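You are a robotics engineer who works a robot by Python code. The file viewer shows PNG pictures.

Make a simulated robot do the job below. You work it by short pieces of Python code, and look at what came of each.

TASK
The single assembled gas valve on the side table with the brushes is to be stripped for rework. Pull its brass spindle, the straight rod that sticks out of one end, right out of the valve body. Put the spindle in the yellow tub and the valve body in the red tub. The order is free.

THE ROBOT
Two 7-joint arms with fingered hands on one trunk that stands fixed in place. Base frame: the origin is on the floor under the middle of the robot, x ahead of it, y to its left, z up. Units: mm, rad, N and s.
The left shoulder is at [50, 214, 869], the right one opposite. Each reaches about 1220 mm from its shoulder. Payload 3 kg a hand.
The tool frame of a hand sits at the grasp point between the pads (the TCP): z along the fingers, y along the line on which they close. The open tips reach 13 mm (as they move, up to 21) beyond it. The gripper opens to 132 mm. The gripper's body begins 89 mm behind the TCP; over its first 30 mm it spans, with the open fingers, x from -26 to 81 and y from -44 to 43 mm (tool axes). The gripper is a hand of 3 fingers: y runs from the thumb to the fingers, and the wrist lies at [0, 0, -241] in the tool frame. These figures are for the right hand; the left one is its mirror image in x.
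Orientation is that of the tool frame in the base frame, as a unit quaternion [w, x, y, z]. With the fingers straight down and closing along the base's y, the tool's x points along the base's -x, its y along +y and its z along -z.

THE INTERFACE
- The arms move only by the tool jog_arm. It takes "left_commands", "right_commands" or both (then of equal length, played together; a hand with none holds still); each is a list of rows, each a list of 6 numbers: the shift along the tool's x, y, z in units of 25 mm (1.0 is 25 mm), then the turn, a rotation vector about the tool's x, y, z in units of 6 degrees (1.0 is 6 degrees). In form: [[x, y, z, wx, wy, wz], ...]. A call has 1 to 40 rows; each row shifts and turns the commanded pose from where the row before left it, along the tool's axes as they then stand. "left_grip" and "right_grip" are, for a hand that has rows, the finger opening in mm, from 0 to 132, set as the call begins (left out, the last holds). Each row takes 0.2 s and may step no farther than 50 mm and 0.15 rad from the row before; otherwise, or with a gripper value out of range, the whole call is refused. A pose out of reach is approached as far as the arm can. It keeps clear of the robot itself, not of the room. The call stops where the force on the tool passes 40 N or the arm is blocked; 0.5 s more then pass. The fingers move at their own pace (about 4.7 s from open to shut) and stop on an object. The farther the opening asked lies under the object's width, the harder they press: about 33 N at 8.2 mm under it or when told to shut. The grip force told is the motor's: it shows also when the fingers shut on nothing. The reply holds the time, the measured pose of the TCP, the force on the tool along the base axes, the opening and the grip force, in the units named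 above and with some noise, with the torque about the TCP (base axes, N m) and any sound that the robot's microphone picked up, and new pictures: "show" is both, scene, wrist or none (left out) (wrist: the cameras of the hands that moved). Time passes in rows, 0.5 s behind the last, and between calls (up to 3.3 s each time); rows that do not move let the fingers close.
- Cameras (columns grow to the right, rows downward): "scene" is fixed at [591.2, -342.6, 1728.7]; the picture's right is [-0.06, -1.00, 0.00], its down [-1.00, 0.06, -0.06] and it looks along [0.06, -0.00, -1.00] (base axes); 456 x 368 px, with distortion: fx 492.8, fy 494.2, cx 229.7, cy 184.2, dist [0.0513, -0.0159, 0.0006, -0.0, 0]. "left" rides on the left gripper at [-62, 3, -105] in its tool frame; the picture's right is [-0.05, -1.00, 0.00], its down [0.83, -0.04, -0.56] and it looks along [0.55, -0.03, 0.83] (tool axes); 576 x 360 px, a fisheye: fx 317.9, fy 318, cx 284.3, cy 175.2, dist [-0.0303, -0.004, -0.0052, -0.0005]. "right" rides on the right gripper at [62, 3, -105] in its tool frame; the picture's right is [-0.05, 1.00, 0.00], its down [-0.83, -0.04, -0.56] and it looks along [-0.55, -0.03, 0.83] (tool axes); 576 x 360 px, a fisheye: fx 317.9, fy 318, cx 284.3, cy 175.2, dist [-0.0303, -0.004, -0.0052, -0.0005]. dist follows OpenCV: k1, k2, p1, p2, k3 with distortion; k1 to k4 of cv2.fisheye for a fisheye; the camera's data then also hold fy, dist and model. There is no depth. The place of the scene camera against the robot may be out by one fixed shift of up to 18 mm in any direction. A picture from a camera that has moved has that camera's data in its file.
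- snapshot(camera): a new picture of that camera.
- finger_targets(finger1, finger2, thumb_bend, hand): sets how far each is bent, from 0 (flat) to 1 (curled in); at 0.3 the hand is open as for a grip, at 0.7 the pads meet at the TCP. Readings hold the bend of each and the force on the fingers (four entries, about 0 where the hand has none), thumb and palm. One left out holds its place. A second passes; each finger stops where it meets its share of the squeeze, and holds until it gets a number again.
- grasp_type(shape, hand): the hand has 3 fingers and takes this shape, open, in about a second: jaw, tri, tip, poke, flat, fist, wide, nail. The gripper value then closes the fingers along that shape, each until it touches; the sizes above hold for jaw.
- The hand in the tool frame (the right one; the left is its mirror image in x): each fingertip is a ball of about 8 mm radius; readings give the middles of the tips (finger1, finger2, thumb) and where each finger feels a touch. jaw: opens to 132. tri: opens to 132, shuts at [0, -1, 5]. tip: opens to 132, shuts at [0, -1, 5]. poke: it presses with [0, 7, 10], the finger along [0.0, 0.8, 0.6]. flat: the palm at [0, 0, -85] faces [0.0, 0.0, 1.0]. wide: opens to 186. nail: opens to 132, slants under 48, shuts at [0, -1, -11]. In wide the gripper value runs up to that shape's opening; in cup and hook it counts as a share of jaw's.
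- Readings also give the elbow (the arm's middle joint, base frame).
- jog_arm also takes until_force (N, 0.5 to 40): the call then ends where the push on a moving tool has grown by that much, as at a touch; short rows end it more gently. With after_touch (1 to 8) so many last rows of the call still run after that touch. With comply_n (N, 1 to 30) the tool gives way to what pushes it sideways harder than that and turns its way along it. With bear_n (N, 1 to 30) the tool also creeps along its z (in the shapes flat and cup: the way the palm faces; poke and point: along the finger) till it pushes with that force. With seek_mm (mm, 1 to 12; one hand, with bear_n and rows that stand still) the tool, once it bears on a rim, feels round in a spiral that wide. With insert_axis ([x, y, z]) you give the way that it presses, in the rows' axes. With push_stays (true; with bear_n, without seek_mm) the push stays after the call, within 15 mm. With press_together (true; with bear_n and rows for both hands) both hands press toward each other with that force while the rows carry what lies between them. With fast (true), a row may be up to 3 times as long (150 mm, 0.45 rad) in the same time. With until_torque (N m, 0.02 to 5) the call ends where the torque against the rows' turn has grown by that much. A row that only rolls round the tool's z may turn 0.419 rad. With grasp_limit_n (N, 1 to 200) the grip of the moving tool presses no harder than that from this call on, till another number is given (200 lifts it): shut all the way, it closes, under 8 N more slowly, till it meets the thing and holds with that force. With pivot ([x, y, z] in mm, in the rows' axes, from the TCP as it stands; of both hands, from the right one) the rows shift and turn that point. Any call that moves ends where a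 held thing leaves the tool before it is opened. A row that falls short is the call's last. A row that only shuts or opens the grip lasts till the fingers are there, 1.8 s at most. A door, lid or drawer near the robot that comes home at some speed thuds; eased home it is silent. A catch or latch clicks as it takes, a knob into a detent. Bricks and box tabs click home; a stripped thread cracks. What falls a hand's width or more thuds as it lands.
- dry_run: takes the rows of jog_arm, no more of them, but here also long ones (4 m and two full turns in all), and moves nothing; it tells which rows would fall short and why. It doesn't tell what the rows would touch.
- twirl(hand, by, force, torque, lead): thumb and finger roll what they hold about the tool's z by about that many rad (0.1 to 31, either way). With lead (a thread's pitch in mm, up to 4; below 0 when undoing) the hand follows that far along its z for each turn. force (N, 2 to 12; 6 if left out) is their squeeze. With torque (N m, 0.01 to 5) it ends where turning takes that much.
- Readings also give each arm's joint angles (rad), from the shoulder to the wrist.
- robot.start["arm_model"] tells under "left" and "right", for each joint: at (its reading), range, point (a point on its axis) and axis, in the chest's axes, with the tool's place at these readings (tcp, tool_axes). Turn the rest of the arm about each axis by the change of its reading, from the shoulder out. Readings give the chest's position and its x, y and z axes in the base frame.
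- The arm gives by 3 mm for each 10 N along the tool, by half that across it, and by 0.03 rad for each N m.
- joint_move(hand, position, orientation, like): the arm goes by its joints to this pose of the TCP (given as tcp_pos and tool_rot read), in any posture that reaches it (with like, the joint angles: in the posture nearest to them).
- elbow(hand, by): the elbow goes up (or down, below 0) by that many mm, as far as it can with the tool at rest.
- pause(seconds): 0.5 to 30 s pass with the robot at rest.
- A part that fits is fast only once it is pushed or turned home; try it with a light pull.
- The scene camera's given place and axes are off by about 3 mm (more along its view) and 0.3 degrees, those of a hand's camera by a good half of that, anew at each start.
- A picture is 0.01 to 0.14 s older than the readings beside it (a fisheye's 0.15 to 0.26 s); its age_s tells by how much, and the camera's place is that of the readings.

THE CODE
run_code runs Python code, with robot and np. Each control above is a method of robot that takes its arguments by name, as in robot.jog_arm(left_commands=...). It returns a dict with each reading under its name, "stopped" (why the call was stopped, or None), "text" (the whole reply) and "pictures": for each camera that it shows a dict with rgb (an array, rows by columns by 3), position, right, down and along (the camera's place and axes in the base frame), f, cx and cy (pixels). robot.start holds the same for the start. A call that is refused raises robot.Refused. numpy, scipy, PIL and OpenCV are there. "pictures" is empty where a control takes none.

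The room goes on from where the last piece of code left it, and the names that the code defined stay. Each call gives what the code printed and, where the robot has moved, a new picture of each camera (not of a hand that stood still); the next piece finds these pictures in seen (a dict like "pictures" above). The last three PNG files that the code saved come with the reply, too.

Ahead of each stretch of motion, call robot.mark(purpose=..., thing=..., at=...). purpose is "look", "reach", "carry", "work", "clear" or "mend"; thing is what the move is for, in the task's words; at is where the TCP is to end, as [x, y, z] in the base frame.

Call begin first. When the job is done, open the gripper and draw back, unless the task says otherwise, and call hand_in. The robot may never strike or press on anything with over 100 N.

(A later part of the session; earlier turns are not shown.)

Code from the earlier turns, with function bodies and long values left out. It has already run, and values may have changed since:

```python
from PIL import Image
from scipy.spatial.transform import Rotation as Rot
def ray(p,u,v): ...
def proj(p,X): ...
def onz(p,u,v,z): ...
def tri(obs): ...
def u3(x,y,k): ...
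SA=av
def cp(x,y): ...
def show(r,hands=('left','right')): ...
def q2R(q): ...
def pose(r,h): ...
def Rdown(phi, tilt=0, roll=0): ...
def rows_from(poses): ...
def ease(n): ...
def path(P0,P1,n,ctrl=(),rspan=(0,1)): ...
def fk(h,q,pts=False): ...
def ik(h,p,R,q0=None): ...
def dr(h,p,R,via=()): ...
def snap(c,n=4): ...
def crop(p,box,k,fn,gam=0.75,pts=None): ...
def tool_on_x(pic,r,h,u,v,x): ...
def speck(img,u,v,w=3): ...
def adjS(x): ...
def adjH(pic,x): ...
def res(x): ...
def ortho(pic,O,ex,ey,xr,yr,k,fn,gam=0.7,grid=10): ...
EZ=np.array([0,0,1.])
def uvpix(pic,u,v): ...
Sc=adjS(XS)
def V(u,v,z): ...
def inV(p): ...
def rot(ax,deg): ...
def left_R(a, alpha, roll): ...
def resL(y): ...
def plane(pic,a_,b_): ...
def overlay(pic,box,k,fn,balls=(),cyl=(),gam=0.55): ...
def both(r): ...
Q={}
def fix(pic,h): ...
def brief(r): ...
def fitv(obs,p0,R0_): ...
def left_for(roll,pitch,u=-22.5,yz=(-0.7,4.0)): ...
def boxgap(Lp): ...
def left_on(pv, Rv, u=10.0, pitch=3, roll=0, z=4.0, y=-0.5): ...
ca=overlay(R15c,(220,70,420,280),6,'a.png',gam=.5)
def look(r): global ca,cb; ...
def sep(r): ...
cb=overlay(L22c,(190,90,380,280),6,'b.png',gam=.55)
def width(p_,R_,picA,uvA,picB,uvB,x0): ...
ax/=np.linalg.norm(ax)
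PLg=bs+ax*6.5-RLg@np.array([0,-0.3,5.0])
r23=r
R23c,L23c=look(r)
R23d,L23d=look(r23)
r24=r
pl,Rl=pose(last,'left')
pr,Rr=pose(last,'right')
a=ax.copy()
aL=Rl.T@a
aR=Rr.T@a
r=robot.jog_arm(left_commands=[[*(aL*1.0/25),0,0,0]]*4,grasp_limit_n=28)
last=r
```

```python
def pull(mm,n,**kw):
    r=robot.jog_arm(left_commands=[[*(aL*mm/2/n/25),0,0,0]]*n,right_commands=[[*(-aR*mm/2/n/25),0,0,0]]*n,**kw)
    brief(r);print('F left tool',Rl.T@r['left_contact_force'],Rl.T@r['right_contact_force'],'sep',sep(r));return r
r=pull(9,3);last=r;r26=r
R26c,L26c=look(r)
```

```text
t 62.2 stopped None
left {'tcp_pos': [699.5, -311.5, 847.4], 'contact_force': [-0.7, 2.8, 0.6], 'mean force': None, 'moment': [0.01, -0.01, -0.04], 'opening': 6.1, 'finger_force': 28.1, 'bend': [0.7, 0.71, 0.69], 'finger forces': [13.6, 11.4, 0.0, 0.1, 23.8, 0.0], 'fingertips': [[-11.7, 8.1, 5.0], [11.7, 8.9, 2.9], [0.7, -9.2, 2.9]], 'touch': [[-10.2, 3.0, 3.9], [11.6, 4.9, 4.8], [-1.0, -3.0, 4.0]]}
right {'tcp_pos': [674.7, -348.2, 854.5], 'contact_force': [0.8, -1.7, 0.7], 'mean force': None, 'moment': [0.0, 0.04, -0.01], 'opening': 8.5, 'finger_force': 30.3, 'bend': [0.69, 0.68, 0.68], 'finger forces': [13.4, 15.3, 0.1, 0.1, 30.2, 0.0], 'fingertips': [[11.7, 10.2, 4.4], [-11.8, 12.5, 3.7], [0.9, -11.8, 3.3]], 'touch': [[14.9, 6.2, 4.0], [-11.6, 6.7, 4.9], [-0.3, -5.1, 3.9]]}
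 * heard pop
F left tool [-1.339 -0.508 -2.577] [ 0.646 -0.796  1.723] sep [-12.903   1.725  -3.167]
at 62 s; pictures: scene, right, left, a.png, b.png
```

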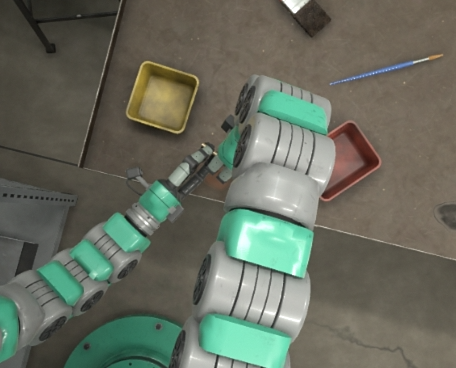

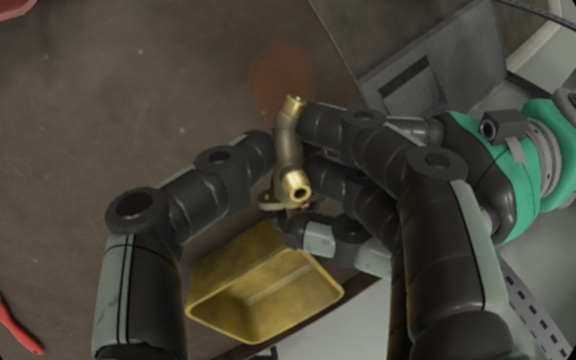

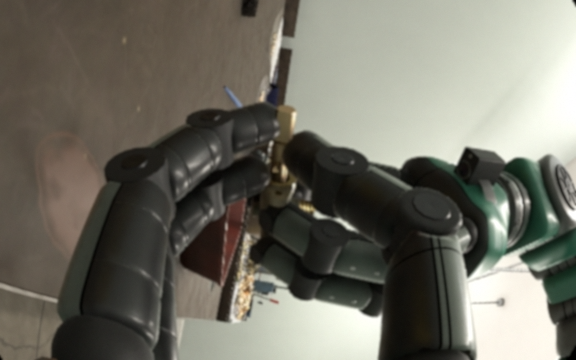

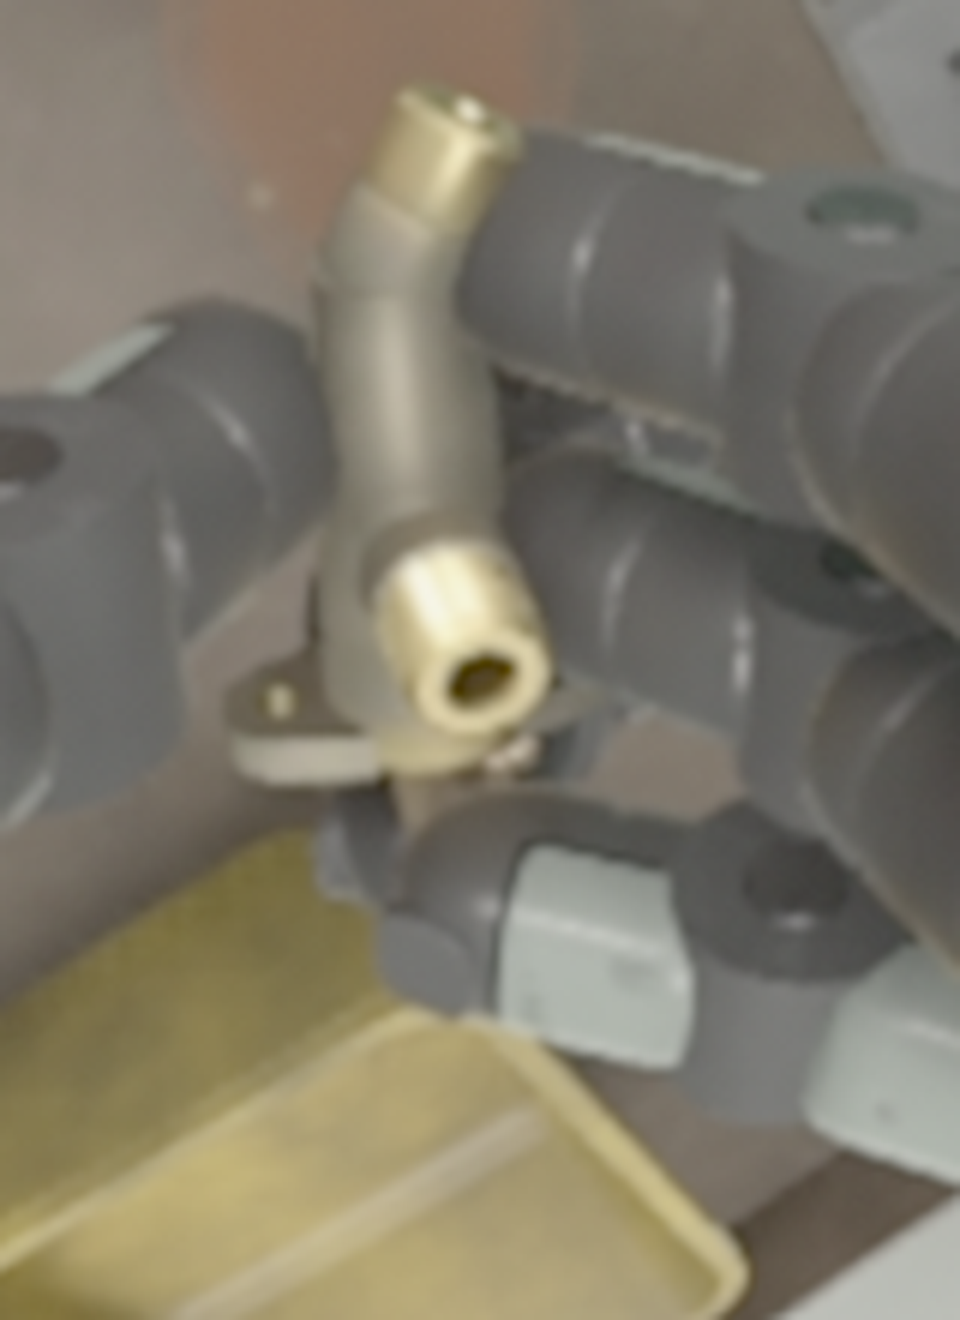

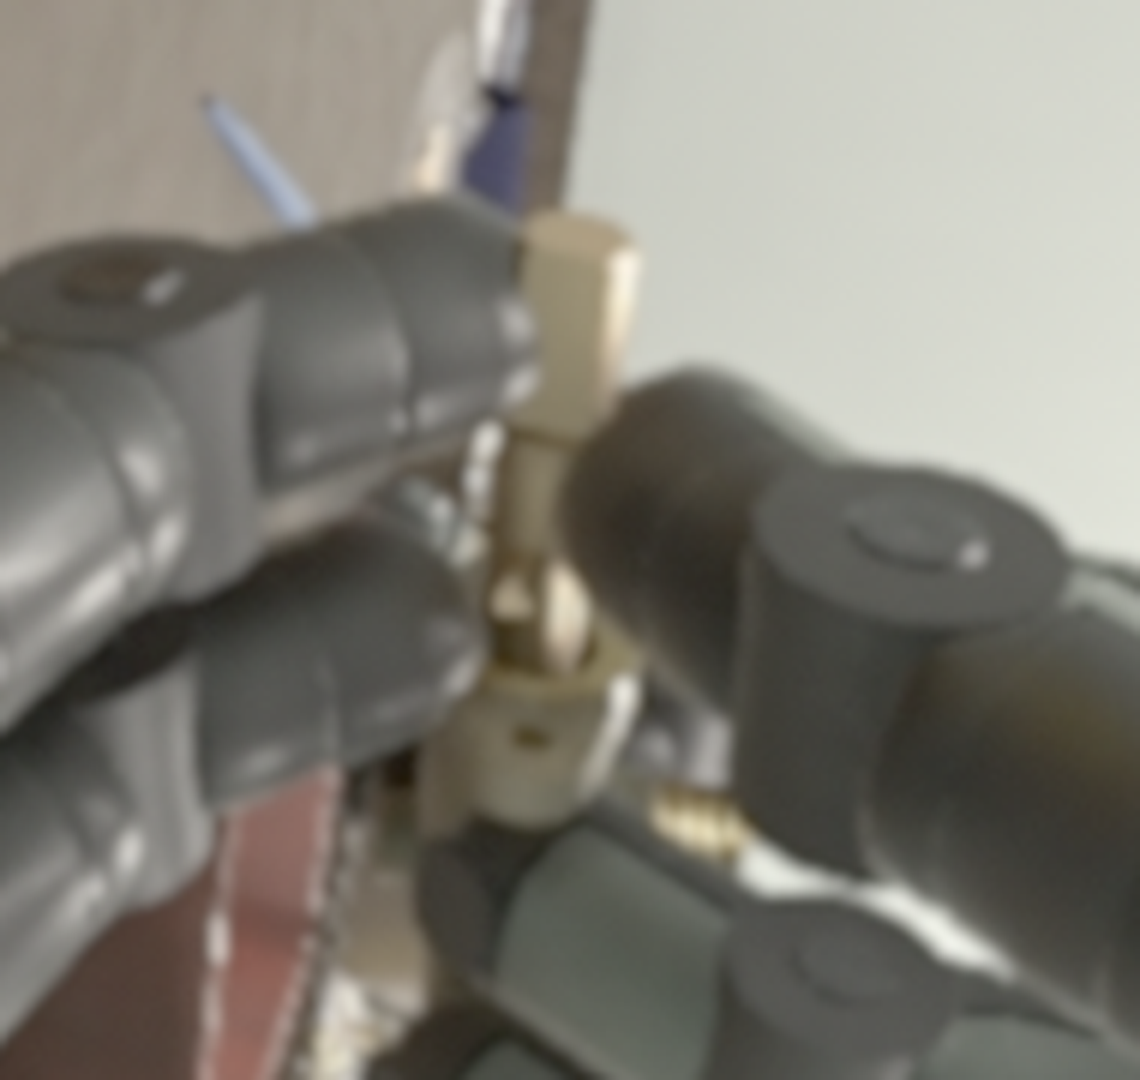

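```python
st=np.array([1.5,2,3,4,5,6,6,5,3])/2
lr=[[*((aL*d+np.array([0,0,-0.4 if i<2 else 0]))/25),0,0,0] for i,d in enumerate(st)]
rr=[[*(-aR*d/25),0,0,0] for d in st]
r=robot.jog_arm(left_commands=lr,right_commands=rr,grasp_limit_n=16,until_force=12);last=r;r27=r
brief(r);print('F left tool',Rl.T@r['left_contact_force'],Rl.T@r['right_contact_force'],'sep',sep(r))
R27c,L27c=look(r)
cb=overlay(L27c,(190,80,380,290),6,'b.png',gam=.55)
```

```text
t 64.5 stopped None
left {'tcp_pos': [711.0, -298.7, 848.1], 'contact_force': [0.0, 0.7, 0.7], 'mean force': None, 'moment': [-0.01, -0.02, 0.0], 'opening': 0.8, 'finger_force': 9.0, 'bend': [0.7, 0.73, 0.7], 'finger forces': [8.5, 0.0, 0.1, 0.0, 8.3, 0.0], 'fingertips': [[-11.9, 6.7, 5.1], [11.9, 3.3, 2.2], [-0.4, -7.8, 4.5]], 'touch': [[-8.3, 1.8, 5.4], None, [-4.1, -3.1, 4.0]]}
right {'tcp_pos': [662.6, -359.6, 852.8], 'contact_force': [0.6, 0.2, -0.8], 'mean force': None, 'moment': [-0.03, 0.02, 0.0], 'opening': 7.6, 'finger_force': 11.3, 'bend': [0.69, 0.68, 0.68], 'finger forces': [4.7, 6.6, 0.0, 0.0, 11.1, 0.0], 'fingertips': [[11.7, 10.2, 4.4], [-12.1, 12.1, 5.3], [-0.4, -13.1, 4.4]], 'touch': [[13.6, 5.2, 4.5], [-12.2, 6.3, 5.3], [-0.4, -7.1, 3.5]]}
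F left tool [-0.408 -0.695 -0.575] [-0.651  0.713  0.329] sep [-46.271  -3.835  -5.179]
at 64 s; pictures: scene, right, left, a.png, b.png
```

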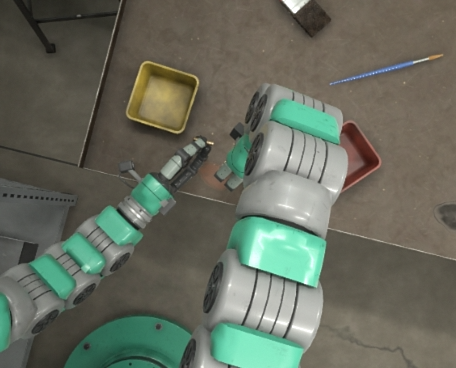

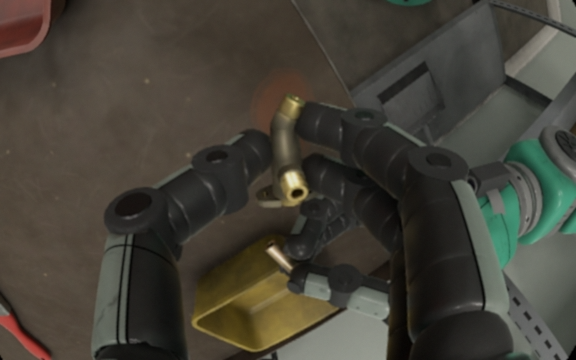

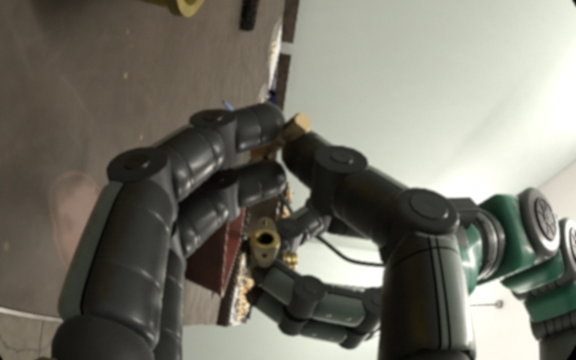

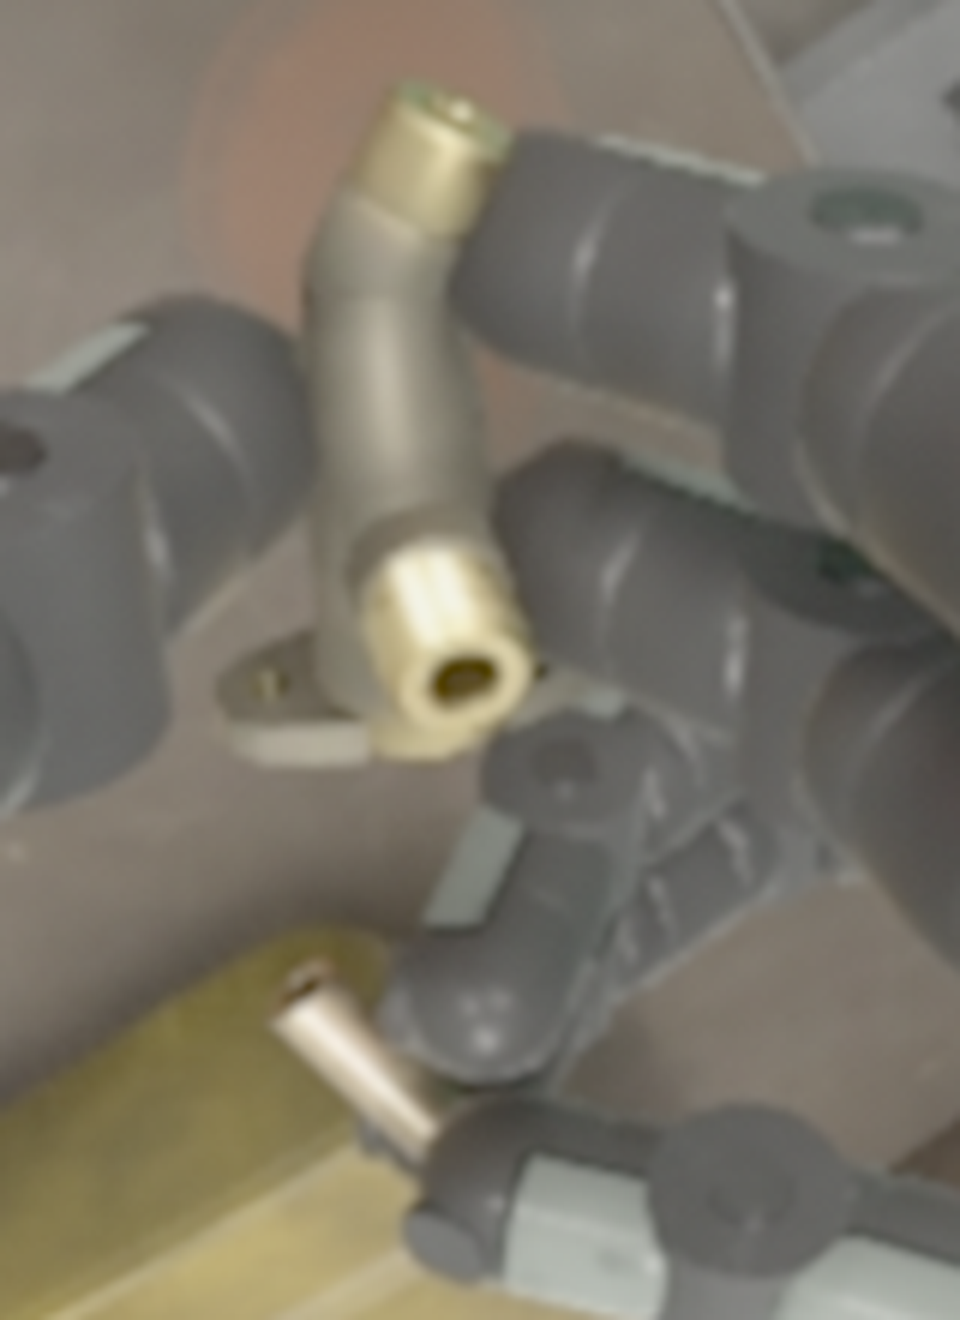

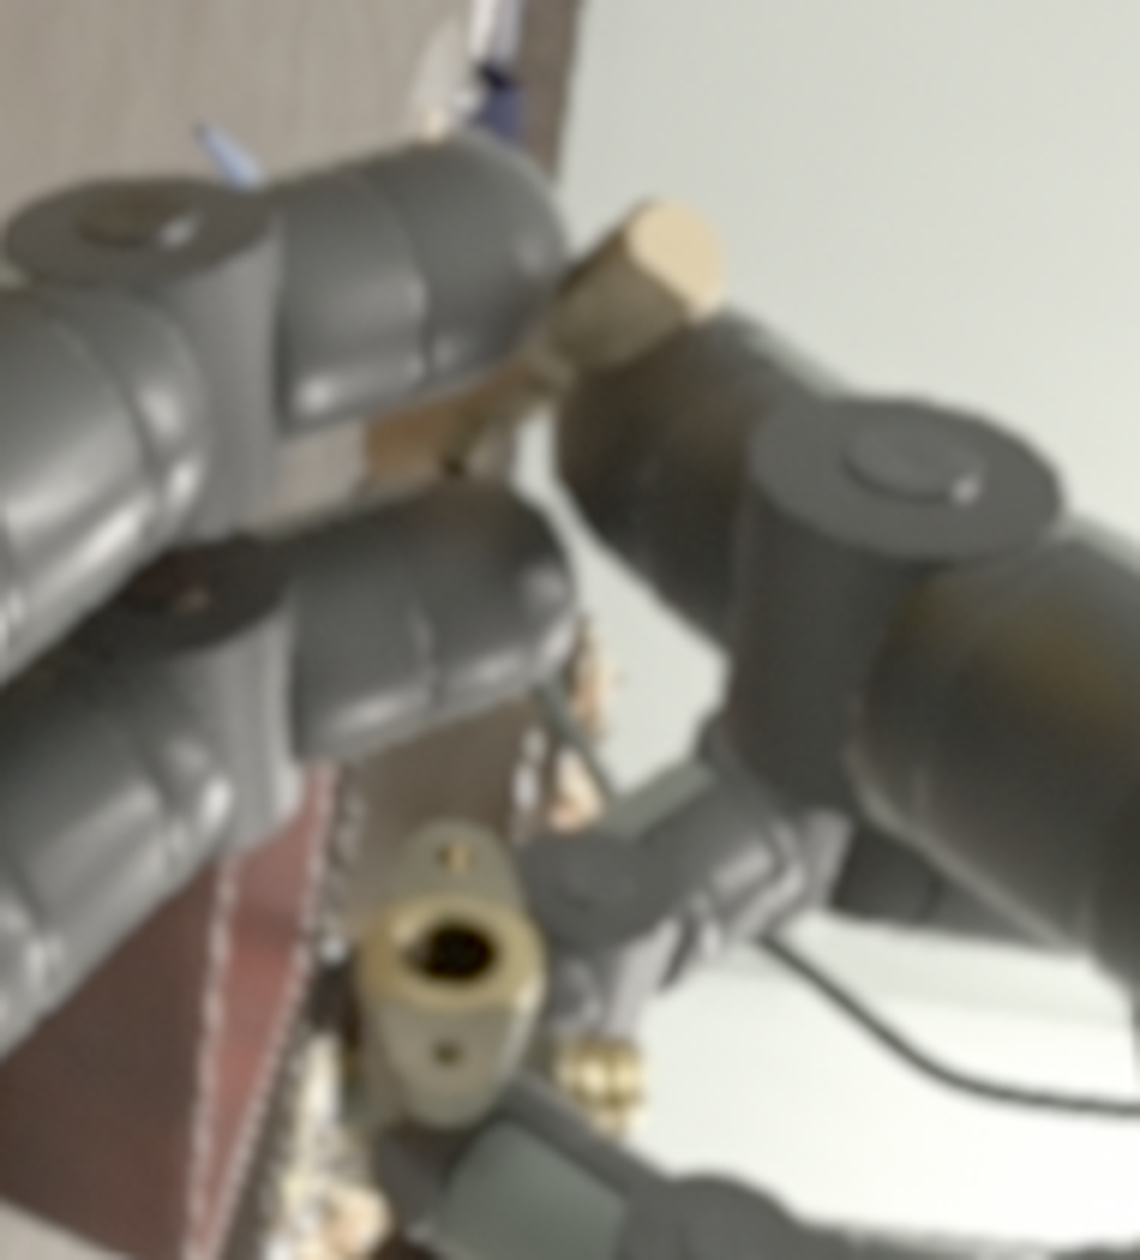

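```python
pl,Rl=pose(r27,'left');pr,Rr=pose(r27,'right')
X,e=tri([(L27c,*cb(375,468)),(R27c,*ca(302,988))]);print('inner end in left',Rl.T@(X-pl),e);SPE=Rl.T@(X-pl)
def axes(d): d=np.radians(d);return np.array([np.cos(d),np.sin(d),0]),np.array([-np.sin(d),np.cos(d),0])
YC=np.array([811.5,-233.7,811]);RC=np.array([671.5,-550.3,811])
i1=ortho(Sc,YC,*axes(-21.3),(-75,75),(-75,75),4,'t.jpg');i2=ortho(Sc,RC,*axes(31),(-75,75),(-75,75),4,'t.jpg');Image.fromarray(np.hstack([i1,i2])).save('a.png')
def handpts(op):
    h=8.5+op/2;P=[]
    for x_,sg,k in((12,1,1),(-12,1,1),(0,-1,1.12)):
        ch=[((h+2,11),4.5*k),((h,5),7.8*k),((17.6+0.82*h,-10-0.12*h),8.5*k),((38+0.45*h,-42-0.1*h),10*k),((33,-88),11*k)]
        for (p0,r0),(p1,r1_) in zip(ch[:-1],ch[1:]):
            for t in np.linspace(0,1,6): P.append([x_,sg*(p0[0]+(p1[0]-p0[0])*t),p0[1]+(p1[1]-p0[1])*t,r0+(r1_-r0)*t])
    return np.array(P)
def tubpts(C,az,hx,hy):
    ex,ey=axes(az);P=[]
    for dz in np.arange(0,50,5):
        ax_,ay_=hx-dz*.14,hy-dz*.14
        for t in np.linspace(-1,1,41):
            for u_,v_ in((ax_,t*ay_),(-ax_,t*ay_),(t*ax_,ay_),(t*ax_,-ay_)): P.append(C+ex*u_+ey*v_-EZ*dz)
    return np.array(P)
from scipy.spatial import cKDTree
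YT=cKDTree(tubpts(YC,-21.3,51,51));RT_=cKDTree(tubpts(RC,31,44,60))
def clear(T,p,R,op):
    H=handpts(op);return (T.query(H[:,:3]@R.T+p)[0]-H[:,3]).min()
from scipy.optimize import minimize
for lean in (22,28):
  for phi in (30,15,0,-20):
    R_=rot(axes(60)[0],-lean)@Rdown(phi)
    for z in (790,):
        o=minimize(lambda y:-clear(YT,np.r_[y,z],R_,14),YC[:2]+[5,-3],method='Nelder-Mead');p_=np.r_[o.x,z]
        print(lean,phi,z,R_[:,2],p_,round(-o.fun,1),'end z',round((p_+R_@SPE)[2]),'turn',round(np.degrees(Rot.from_matrix(Rl.T@R_).magnitude())),dr('left',p_,R_,via=[(p_+[-10,5,60],R_)])['text'].split('\n')[0][:120])
for z in (779,783): print(z,clear(RT_,np.r_[RC[:2],z],Rdown(31),22))
```

```text
inner end in left [11.72  11.125 20.15 ] [2.2, 2.2]
22 30 790 [ 0.324 -0.187 -0.927] [ 826.206 -248.863  790.   ] 5.0 end z 766 turn 68 every row is in reach
22 15 790 [ 0.324 -0.187 -0.927] [ 824.562 -248.038  790.   ] 7.7 end z 765 turn 74 every row is in reach
22 0 790 [ 0.324 -0.187 -0.927] [ 824.556 -245.283  790.   ] 5.3 end z 765 turn 82 every row is in reach
22 -20 790 [ 0.324 -0.187 -0.927] [ 818.344 -240.313  790.   ] 3.1 end z 766 turn 94 every row is in reach
28 30 790 [ 0.407 -0.235 -0.883] [ 826.206 -256.454  790.   ] 3.7 end z 765 turn 63 left hand would fall short: row 1 (row 1: the arm can't take that pose from this posture; short by 48.0 mm and 0.454 rad
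28 15 790 [ 0.407 -0.235 -0.883] [ 827.08  -251.026  790.   ] 6.8 end z 765 turn 70 every row is in reach
28 0 790 [ 0.407 -0.235 -0.883] [ 821.608 -245.642  790.   ] 4.6 end z 765 turn 78 every row is in reach
28 -20 790 [ 0.407 -0.235 -0.883] [ 823.057 -243.638  790.   ] 2.0 end z 766 turn 92 every row is in reach
779 5.966847512826018
783 7.691361165981171
at 64 s; pictures: scene, a.png
```

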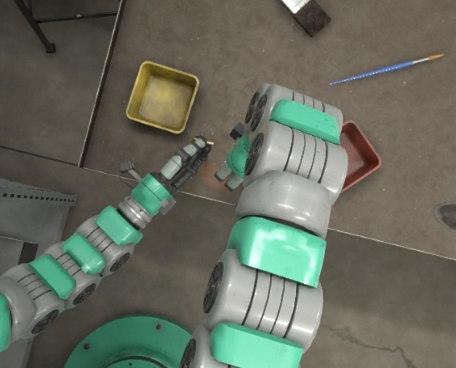

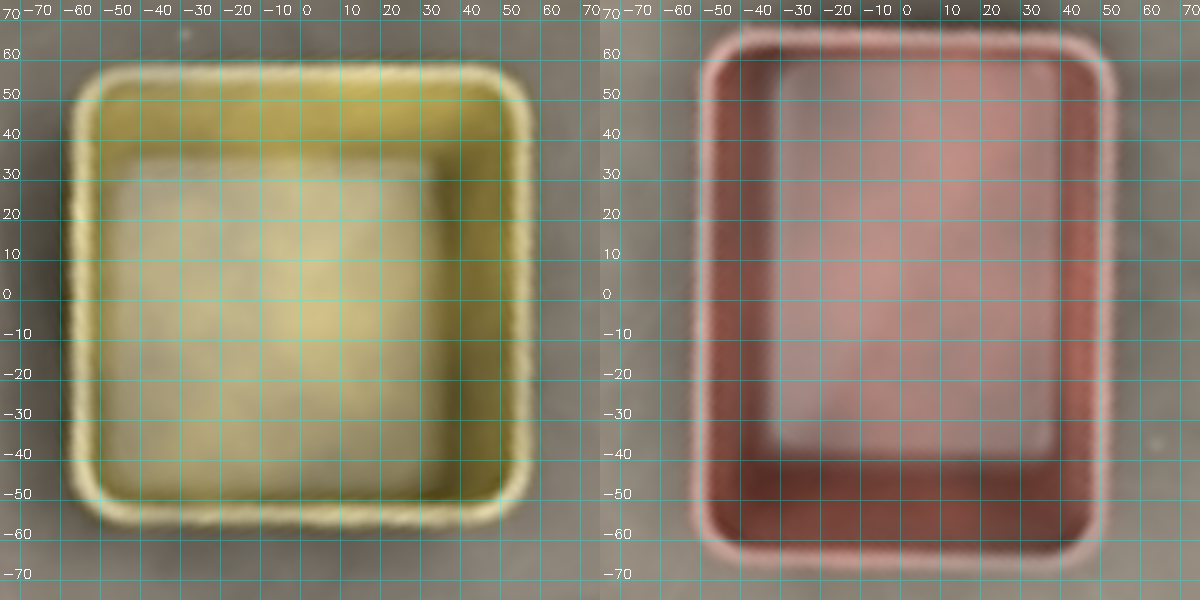

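```python
RLy=rot(axes(60)[0],-22)@Rdown(15);PLy=np.array([825.3,-247.2,793.])
RRr=Rdown(30.3);PRr=np.array([671.8,-549.5,781.])
HL=PLy+[-8,4,50];HR=PRr+[0,0,50]
n=15
lp=path((pl,Rl),(HL,RLy),n,ctrl=[pl+[10,5,45],HL+[-25,0,45]])
rp=path((pr,Rr),(HR,RRr),n,ctrl=[HR+[-5,30,35]])
YO=cKDTree(tubpts(YC,-21.3,58,58));RO=cKDTree(tubpts(RC,31,53,68))
print([round(clear(YO,*q,0)) for q in lp],[round(YO.query(q[0]+q[1]@SPE)[0]) for q in lp]);print([round(clear(RO,*q,8)) for q in rp])
assert min(clear(YO,*q,0) for q in lp)>12 and min(clear(RO,*q,8) for q in rp)>12
lr,rr=rows_from(lp),rows_from(rp);d=robot.dry_run(left_commands=lr,right_commands=rr)['text'];print(d);assert d.startswith('every')
robot.mark(purpose='carry',thing='brass spindle to the yellow tub and valve body to the red tub',at=[float(v) for v in PLy])
r=robot.jog_arm(left_commands=lr,right_commands=rr);last=r;r28=r
brief(r);print(HL,HR,r['left_joint angles'])
A,Bq=both(r);R28c,L28c=fix(A,'right'),fix(Bq,'left')
def rim(C,az,hx,hy):
    ex,ey=axes(az);return [C+ex*u_+ey*v_ for t in np.linspace(-1,1,9) for u_,v_ in((hx,t*hy),(-hx,t*hy),(t*hx,hy),(t*hx,-hy))]
ca=crop(R28c,(0,0,576,360),2,'a.png',.6,pts=rim(RC,30.3,47.5,62.5));cb=crop(L28c,(0,0,576,360),2,'b.png',.6,pts=rim(YC+[1,1,0],-21.3,52.5,52.5))
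```

```text
[26, 26, 27, 28, 32, 37, 43, 45, 46, 45, 46, 45, 44, 44, 43, 41] [64, 64, 64, 64, 62, 58, 53, 48, 44, 43, 44, 46, 49, 51, 52, 52]
[83, 80, 71, 60, 48, 35, 27, 29, 29, 30, 34, 36, 36, 35, 35, 35]
every row is in reach
left fingertips at the last pose, as now bent (base frame): [[830.0, -235.0, 840.0], [808.0, -245.0, 837.0], [822.0, -253.0, 842.0]]
right fingertips at the last pose, as now bent (base frame): [[656.0, -547.0, 826.0], [676.0, -533.0, 827.0], [678.0, -561.0, 828.0]]
t 68.4 stopped None
left {'tcp_pos': [818.3, -243.2, 842.0], 'contact_force': [0.2, 0.5, 0.3], 'mean force': None, 'moment': [-0.04, 0.01, 0.0], 'opening': 0.0, 'finger_force': 6.9, 'bend': [0.71, 0.72, 0.7], 'finger forces': [7.5, 0.2, 0.0, 0.0, 7.4, 0.0], 'fingertips': [[-12.1, 5.8, 5.2], [11.9, 3.3, 2.2], [0.3, -9.5, 4.1]], 'touch': [[-7.8, 2.4, 4.3], None, [-4.3, -3.8, 4.1]]}
right {'tcp_pos': [670.9, -550.0, 832.4], 'contact_force': [-0.2, -0.7, 0.1], 'mean force': None, 'moment': [0.03, 0.03, 0.0], 'opening': 7.4, 'finger_force': 10.9, 'bend': [0.68, 0.67, 0.68], 'finger forces': [4.1, 6.0, 0.0, 0.1, 9.9, 0.0], 'fingertips': [[12.5, 11.4, 4.5], [-11.9, 12.7, 4.5], [-0.4, -13.1, 4.4]], 'touch': [[14.7, 6.3, 4.4], [-12.5, 7.4, 5.4], [-0.6, -5.3, 3.8]]}
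[ 817.3 -243.2  843. ] [ 671.8 -549.5  831. ] [-0.248, 0.473, -0.197, 0.007, 0.01, 0.433, 2.485]
at 68 s; pictures: scene, right, left, a.png, b.png
```

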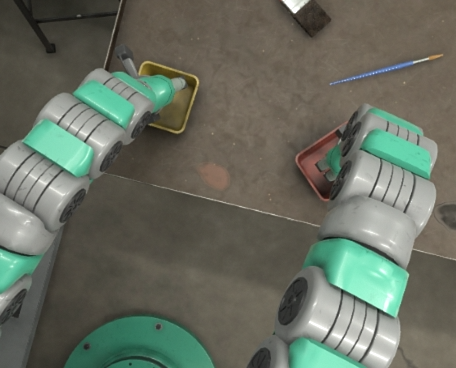

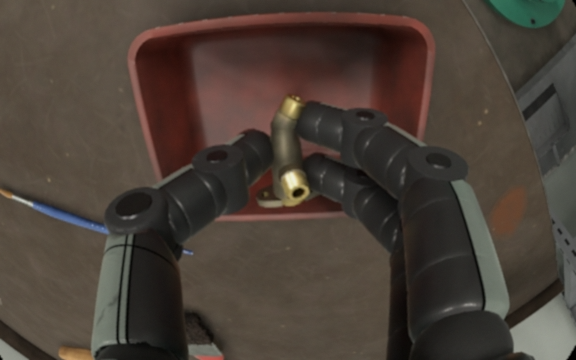

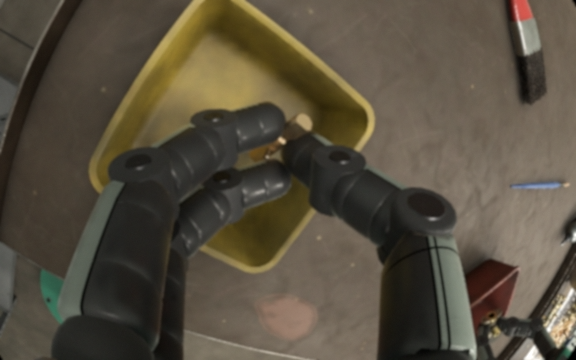

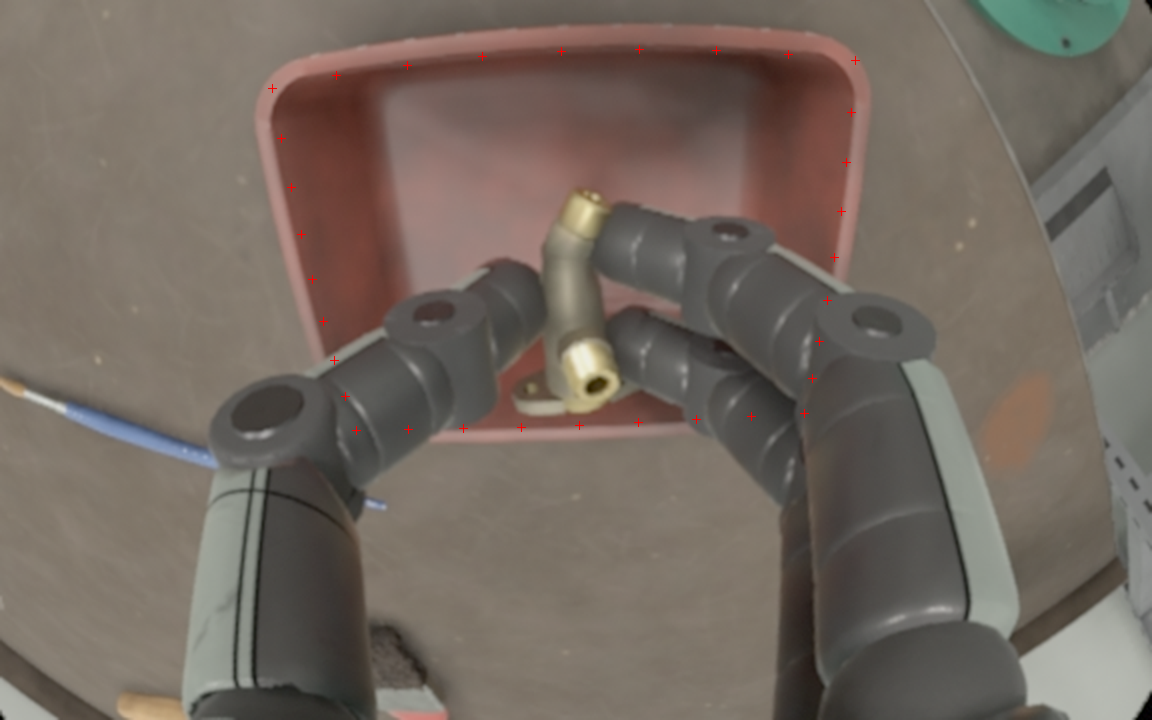

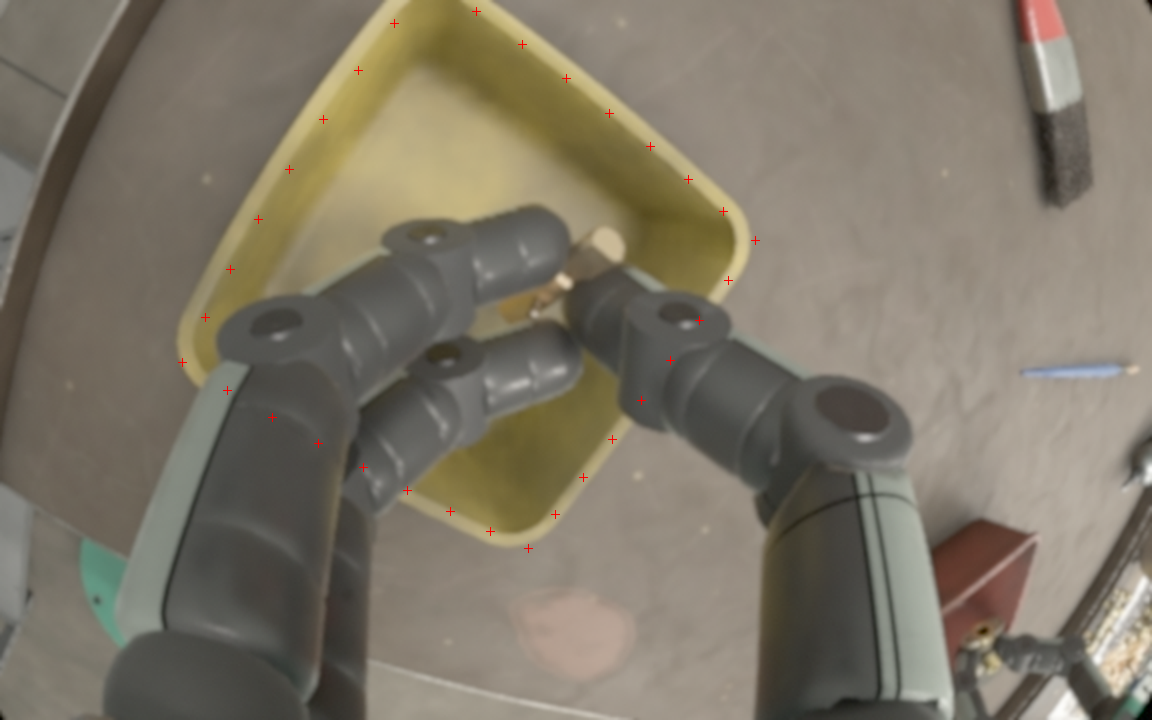

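```python
lp=path((HL,RLy),(PLy+[-0.7,0.5,0],RLy),9);rp=path((HR,RRr),(PRr+[0.5,0,-1],RRr),9)
lr,rr=rows_from(lp),rows_from(rp);d=robot.dry_run(left_commands=lr,right_commands=rr)['text'];print(d);assert d.startswith('every')
r=robot.jog_arm(left_commands=lr,right_commands=rr,until_force=5);last=r
brief(r)
if r['left_tcp_pos'][2]<799 and r['right_tcp_pos'][2]<787:
    robot.mark(purpose='clear',thing='brass spindle and valve body',at=[float(v) for v in r['left_tcp_pos']])
    r=robot.jog_arm(left_commands=[[0]*6]*4,right_commands=[[0]*6]*4,left_grip=15,right_grip=22);last=r
    brief(r)
A,Bq=both(r);crop(A,(140,30,440,280),3,'a.png',.6);crop(Bq,(140,30,440,280),3,'b.png',.6);
```

```text
every row is in reach
left fingertips at the last pose, as now bent (base frame): [[837.0, -240.0, 790.0], [815.0, -248.0, 787.0], [829.0, -257.0, 792.0]]
right fingertips at the last pose, as now bent (base frame): [[656.0, -546.0, 776.0], [676.0, -532.0, 776.0], [679.0, -560.0, 777.0]]
t 71.2 stopped None
left {'tcp_pos': [826.0, -248.1, 793.0], 'contact_force': [-0.8, 0.1, 0.4], 'mean force': None, 'moment': [-0.01, -0.01, 0.0], 'opening': 0.9, 'finger_force': 7.1, 'bend': [0.71, 0.73, 0.7], 'finger forces': [8.7, 0.0, 0.0, 0.1, 8.9, 0.0], 'fingertips': [[-12.1, 5.8, 5.2], [11.1, 1.5, 1.9], [0.3, -9.5, 4.1]], 'touch': [[-7.5, 2.0, 5.0], None, [-3.9, -3.2, 4.3]]}
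right {'tcp_pos': [671.7, -550.4, 780.6], 'contact_force': [-0.4, -0.7, -0.7], 'mean force': None, 'moment': [-0.02, 0.0, -0.02], 'opening': 7.4, 'finger_force': 11.4, 'bend': [0.68, 0.67, 0.68], 'finger forces': [4.2, 6.1, 0.0, 0.0, 9.9, 0.0], 'fingertips': [[12.5, 11.4, 4.5], [-11.9, 12.7, 4.5], [-0.4, -13.1, 4.4]], 'touch': [[14.5, 6.2, 4.2], [-11.7, 6.8, 5.1], [0.5, -5.7, 4.1]]}
t 72.9 stopped None
left {'tcp_pos': [825.9, -247.9, 792.9], 'contact_force': [-0.1, -0.5, -0.1], 'mean force': [0.02, -0.06, -0.33], 'moment': [-0.01, 0.01, 0.01], 'opening': 16.1, 'finger_force': 0.0, 'bend': [0.66, 0.66, 0.65], 'finger forces': [0.0, 0.0, 0.1, 0.1, 0.1, 0.0], 'fingertips': [[-12.3, 15.3, 5.2], [11.8, 15.2, 4.9], [-0.7, -16.0, 3.9]], 'touch': None}
right {'tcp_pos': [671.7, -550.5, 780.7], 'contact_force': [0.6, -0.1, -0.2], 'mean force': [-0.06, 0.13, -0.24], 'moment': [0.01, 0.02, -0.01], 'opening': 20.9, 'finger_force': 0.0, 'bend': [0.63, 0.63, 0.64], 'finger forces': [0.0, 0.0, 0.0, 0.1, 0.0, 0.1], 'fingertips': [[12.0, 18.7, 5.4], [-12.0, 19.2, 5.3], [-0.4, -19.8, 4.0]], 'touch': None}
at 73 s; pictures: scene, right, left, a.png, b.png
```

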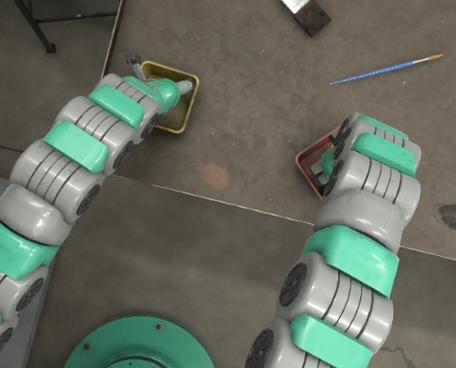

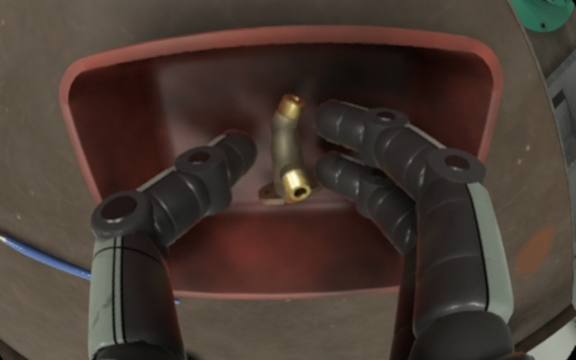

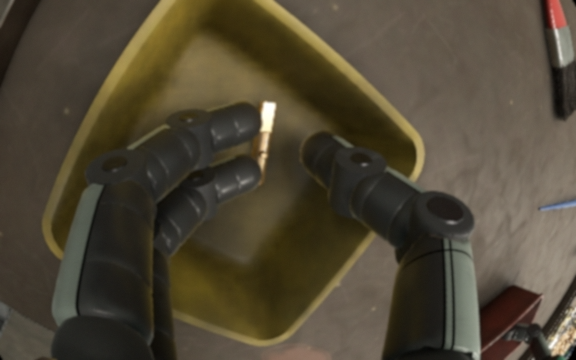

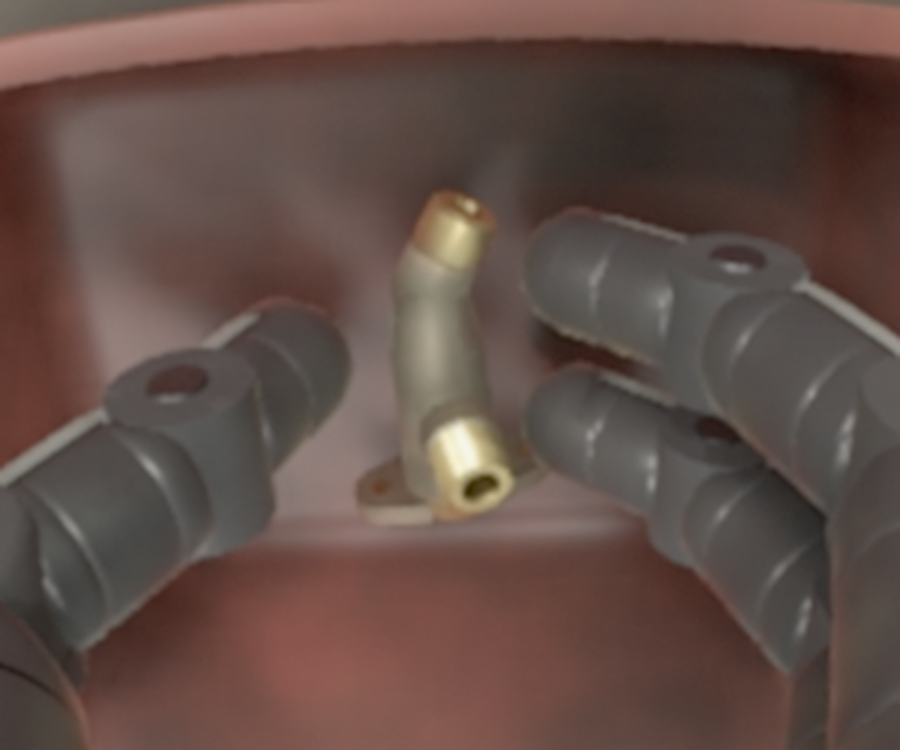

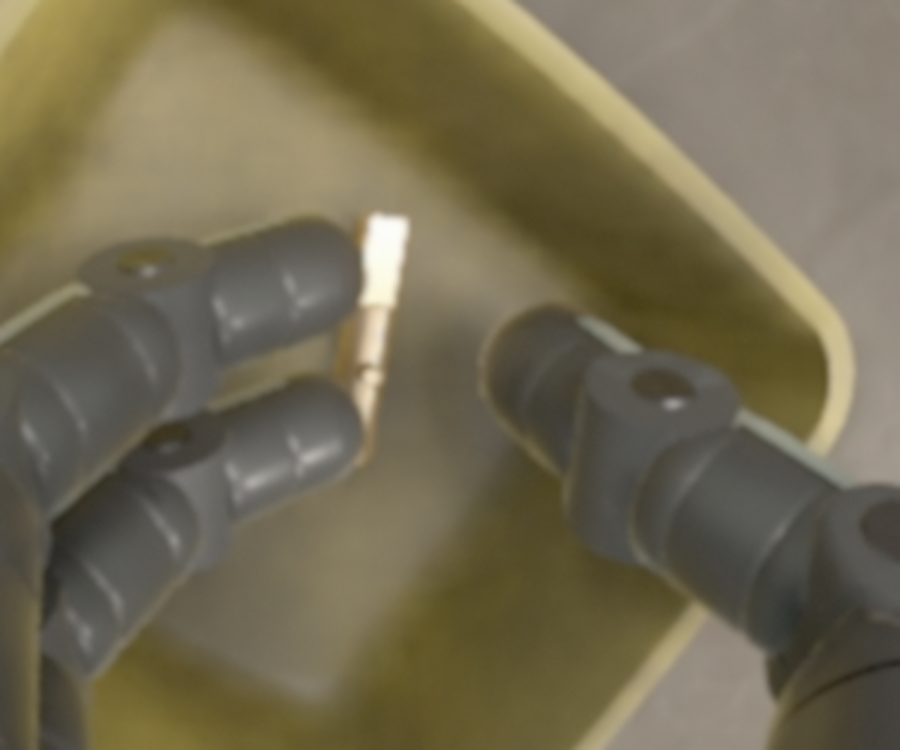

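```python
pl,Rl=pose(last,'left');pr,Rr=pose(last,'right')
EL=np.array([715,-150,950.]);ER=np.array([560,-560,960.])
robot.mark(purpose='clear',thing='yellow tub and red tub',at=[float(v) for v in EL])
n=18
lp=path((pl,Rl),(EL,Rl),n,ctrl=[pl+[-12,6,75],pl+[-22,12,130]]);rp=path((pr,Rr),(ER,Rr),n,ctrl=[pr+[0,0,85],pr+[0,0,150]])
k=7
print([round(clear(YT,*q,16)) for q in lp[:k+1]],[round(clear(RT_,*q,21)) for q in rp[:k+1]],lp[k][0],rp[k][0])
assert min(clear(YT,*q,16) for q in lp)>4 and min(clear(RT_,*q,21) for q in rp)>4
lr,rr=rows_from(lp),rows_from(rp);d=robot.dry_run(left_commands=lr,right_commands=rr)['text'];print(d);assert d.startswith('every')
r=robot.jog_arm(left_commands=lr[:k],right_commands=rr[:k]);print(r['stopped'],r.get('heard'))
if not r['stopped']: r=robot.jog_arm(left_commands=lr[k:],right_commands=rr[k:],left_grip=85,right_grip=85)
last=r;brief(r)
SF=snap('scene',5)
Image.fromarray(np.vstack([SA[:230,60:],SF['rgb'][:230,60:]]).astype(np.uint8)).resize((396*3,460*3),Image.LANCZOS).save('a.png')
```

```text
[8, 9, 12, 15, 19, 26, 36, 45] [7, 8, 11, 15, 20, 25, 32, 42] [ 811.408 -238.818  861.441] [ 667.46  -550.861  859.027]
every row is in reach
left fingertips at the last pose, as now bent (base frame): [[725.0, -133.0, 945.0], [703.0, -140.0, 939.0], [720.0, -166.0, 951.0]]
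right fingertips at the last pose, as now bent (base frame): [[540.0, -549.0, 955.0], [560.0, -537.0, 955.0], [570.0, -576.0, 956.0]]
None None
t 77.4 stopped None
left {'tcp_pos': [713.9, -151.4, 949.0], 'contact_force': [-0.2, 0.6, -0.1], 'mean force': None, 'moment': [-0.04, 0.01, 0.01], 'opening': 82.4, 'finger_force': 0.2, 'bend': [0.45, 0.45, 0.46], 'finger forces': [0.0, 0.0, 0.1, 0.0, 0.0, 0.0], 'fingertips': [[-12.7, 50.1, 5.3], [12.6, 49.5, 5.1], [-0.5, -51.2, 3.9]], 'touch': None}
right {'tcp_pos': [559.3, -558.9, 960.6], 'contact_force': [-0.1, 0.3, -0.3], 'mean force': None, 'moment': [0.0, -0.02, 0.01], 'opening': 83.8, 'finger_force': 0.1, 'bend': [0.45, 0.45, 0.46], 'finger forces': [0.0, 0.0, 0.0, 0.1, 0.0, 0.1], 'fingertips': [[12.2, 49.9, 5.7], [-11.8, 49.9, 5.8], [0.3, -50.9, 5.0]], 'touch': None}
at 77 s; pictures: scene, right, left, a.png
```

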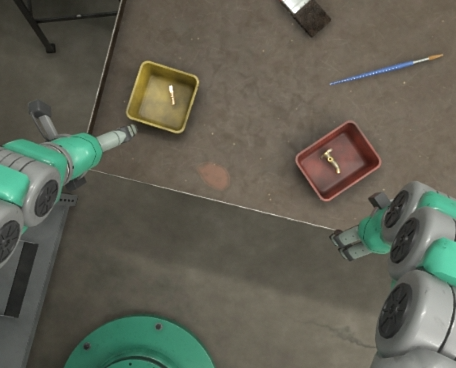

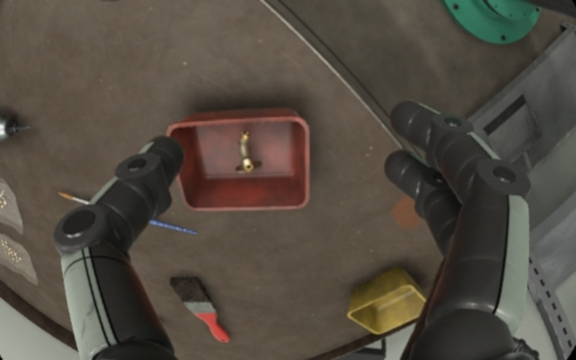

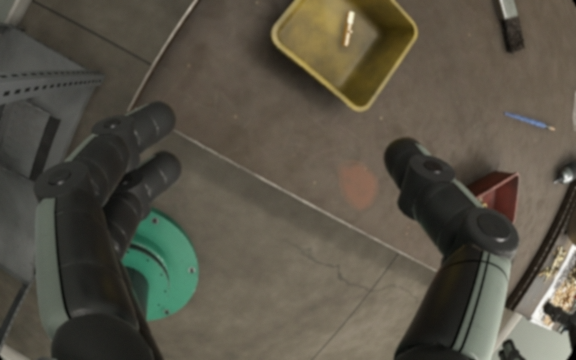

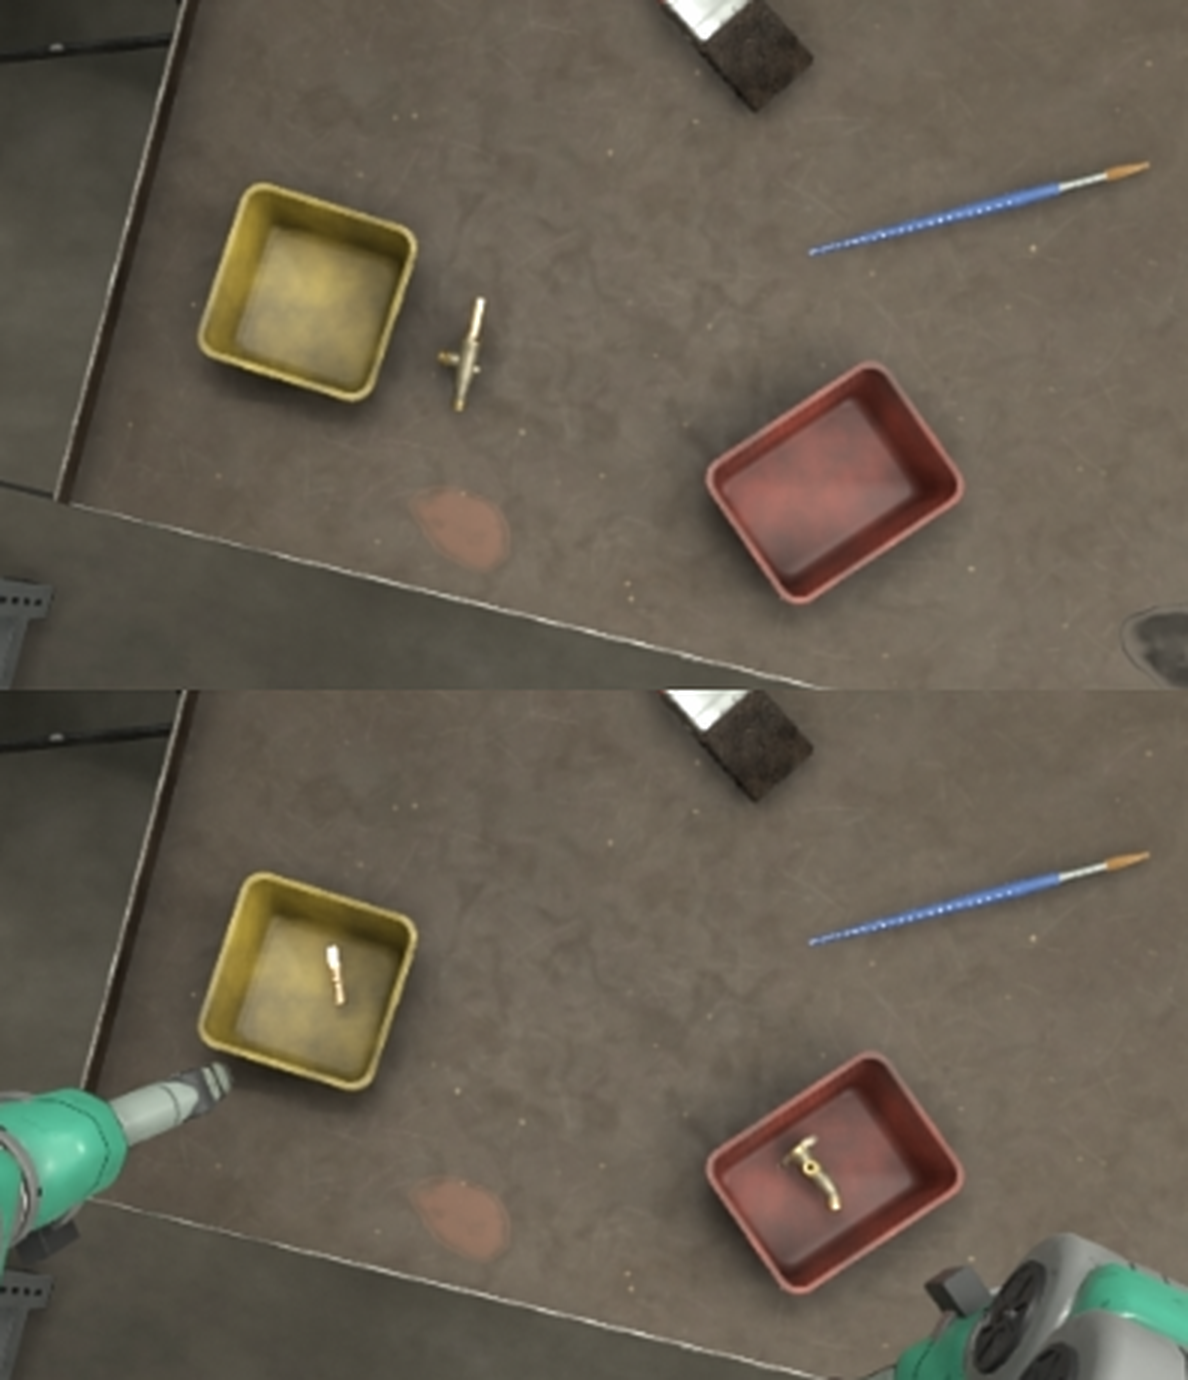

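Request:
hand_in()

```text
Handed in.
```

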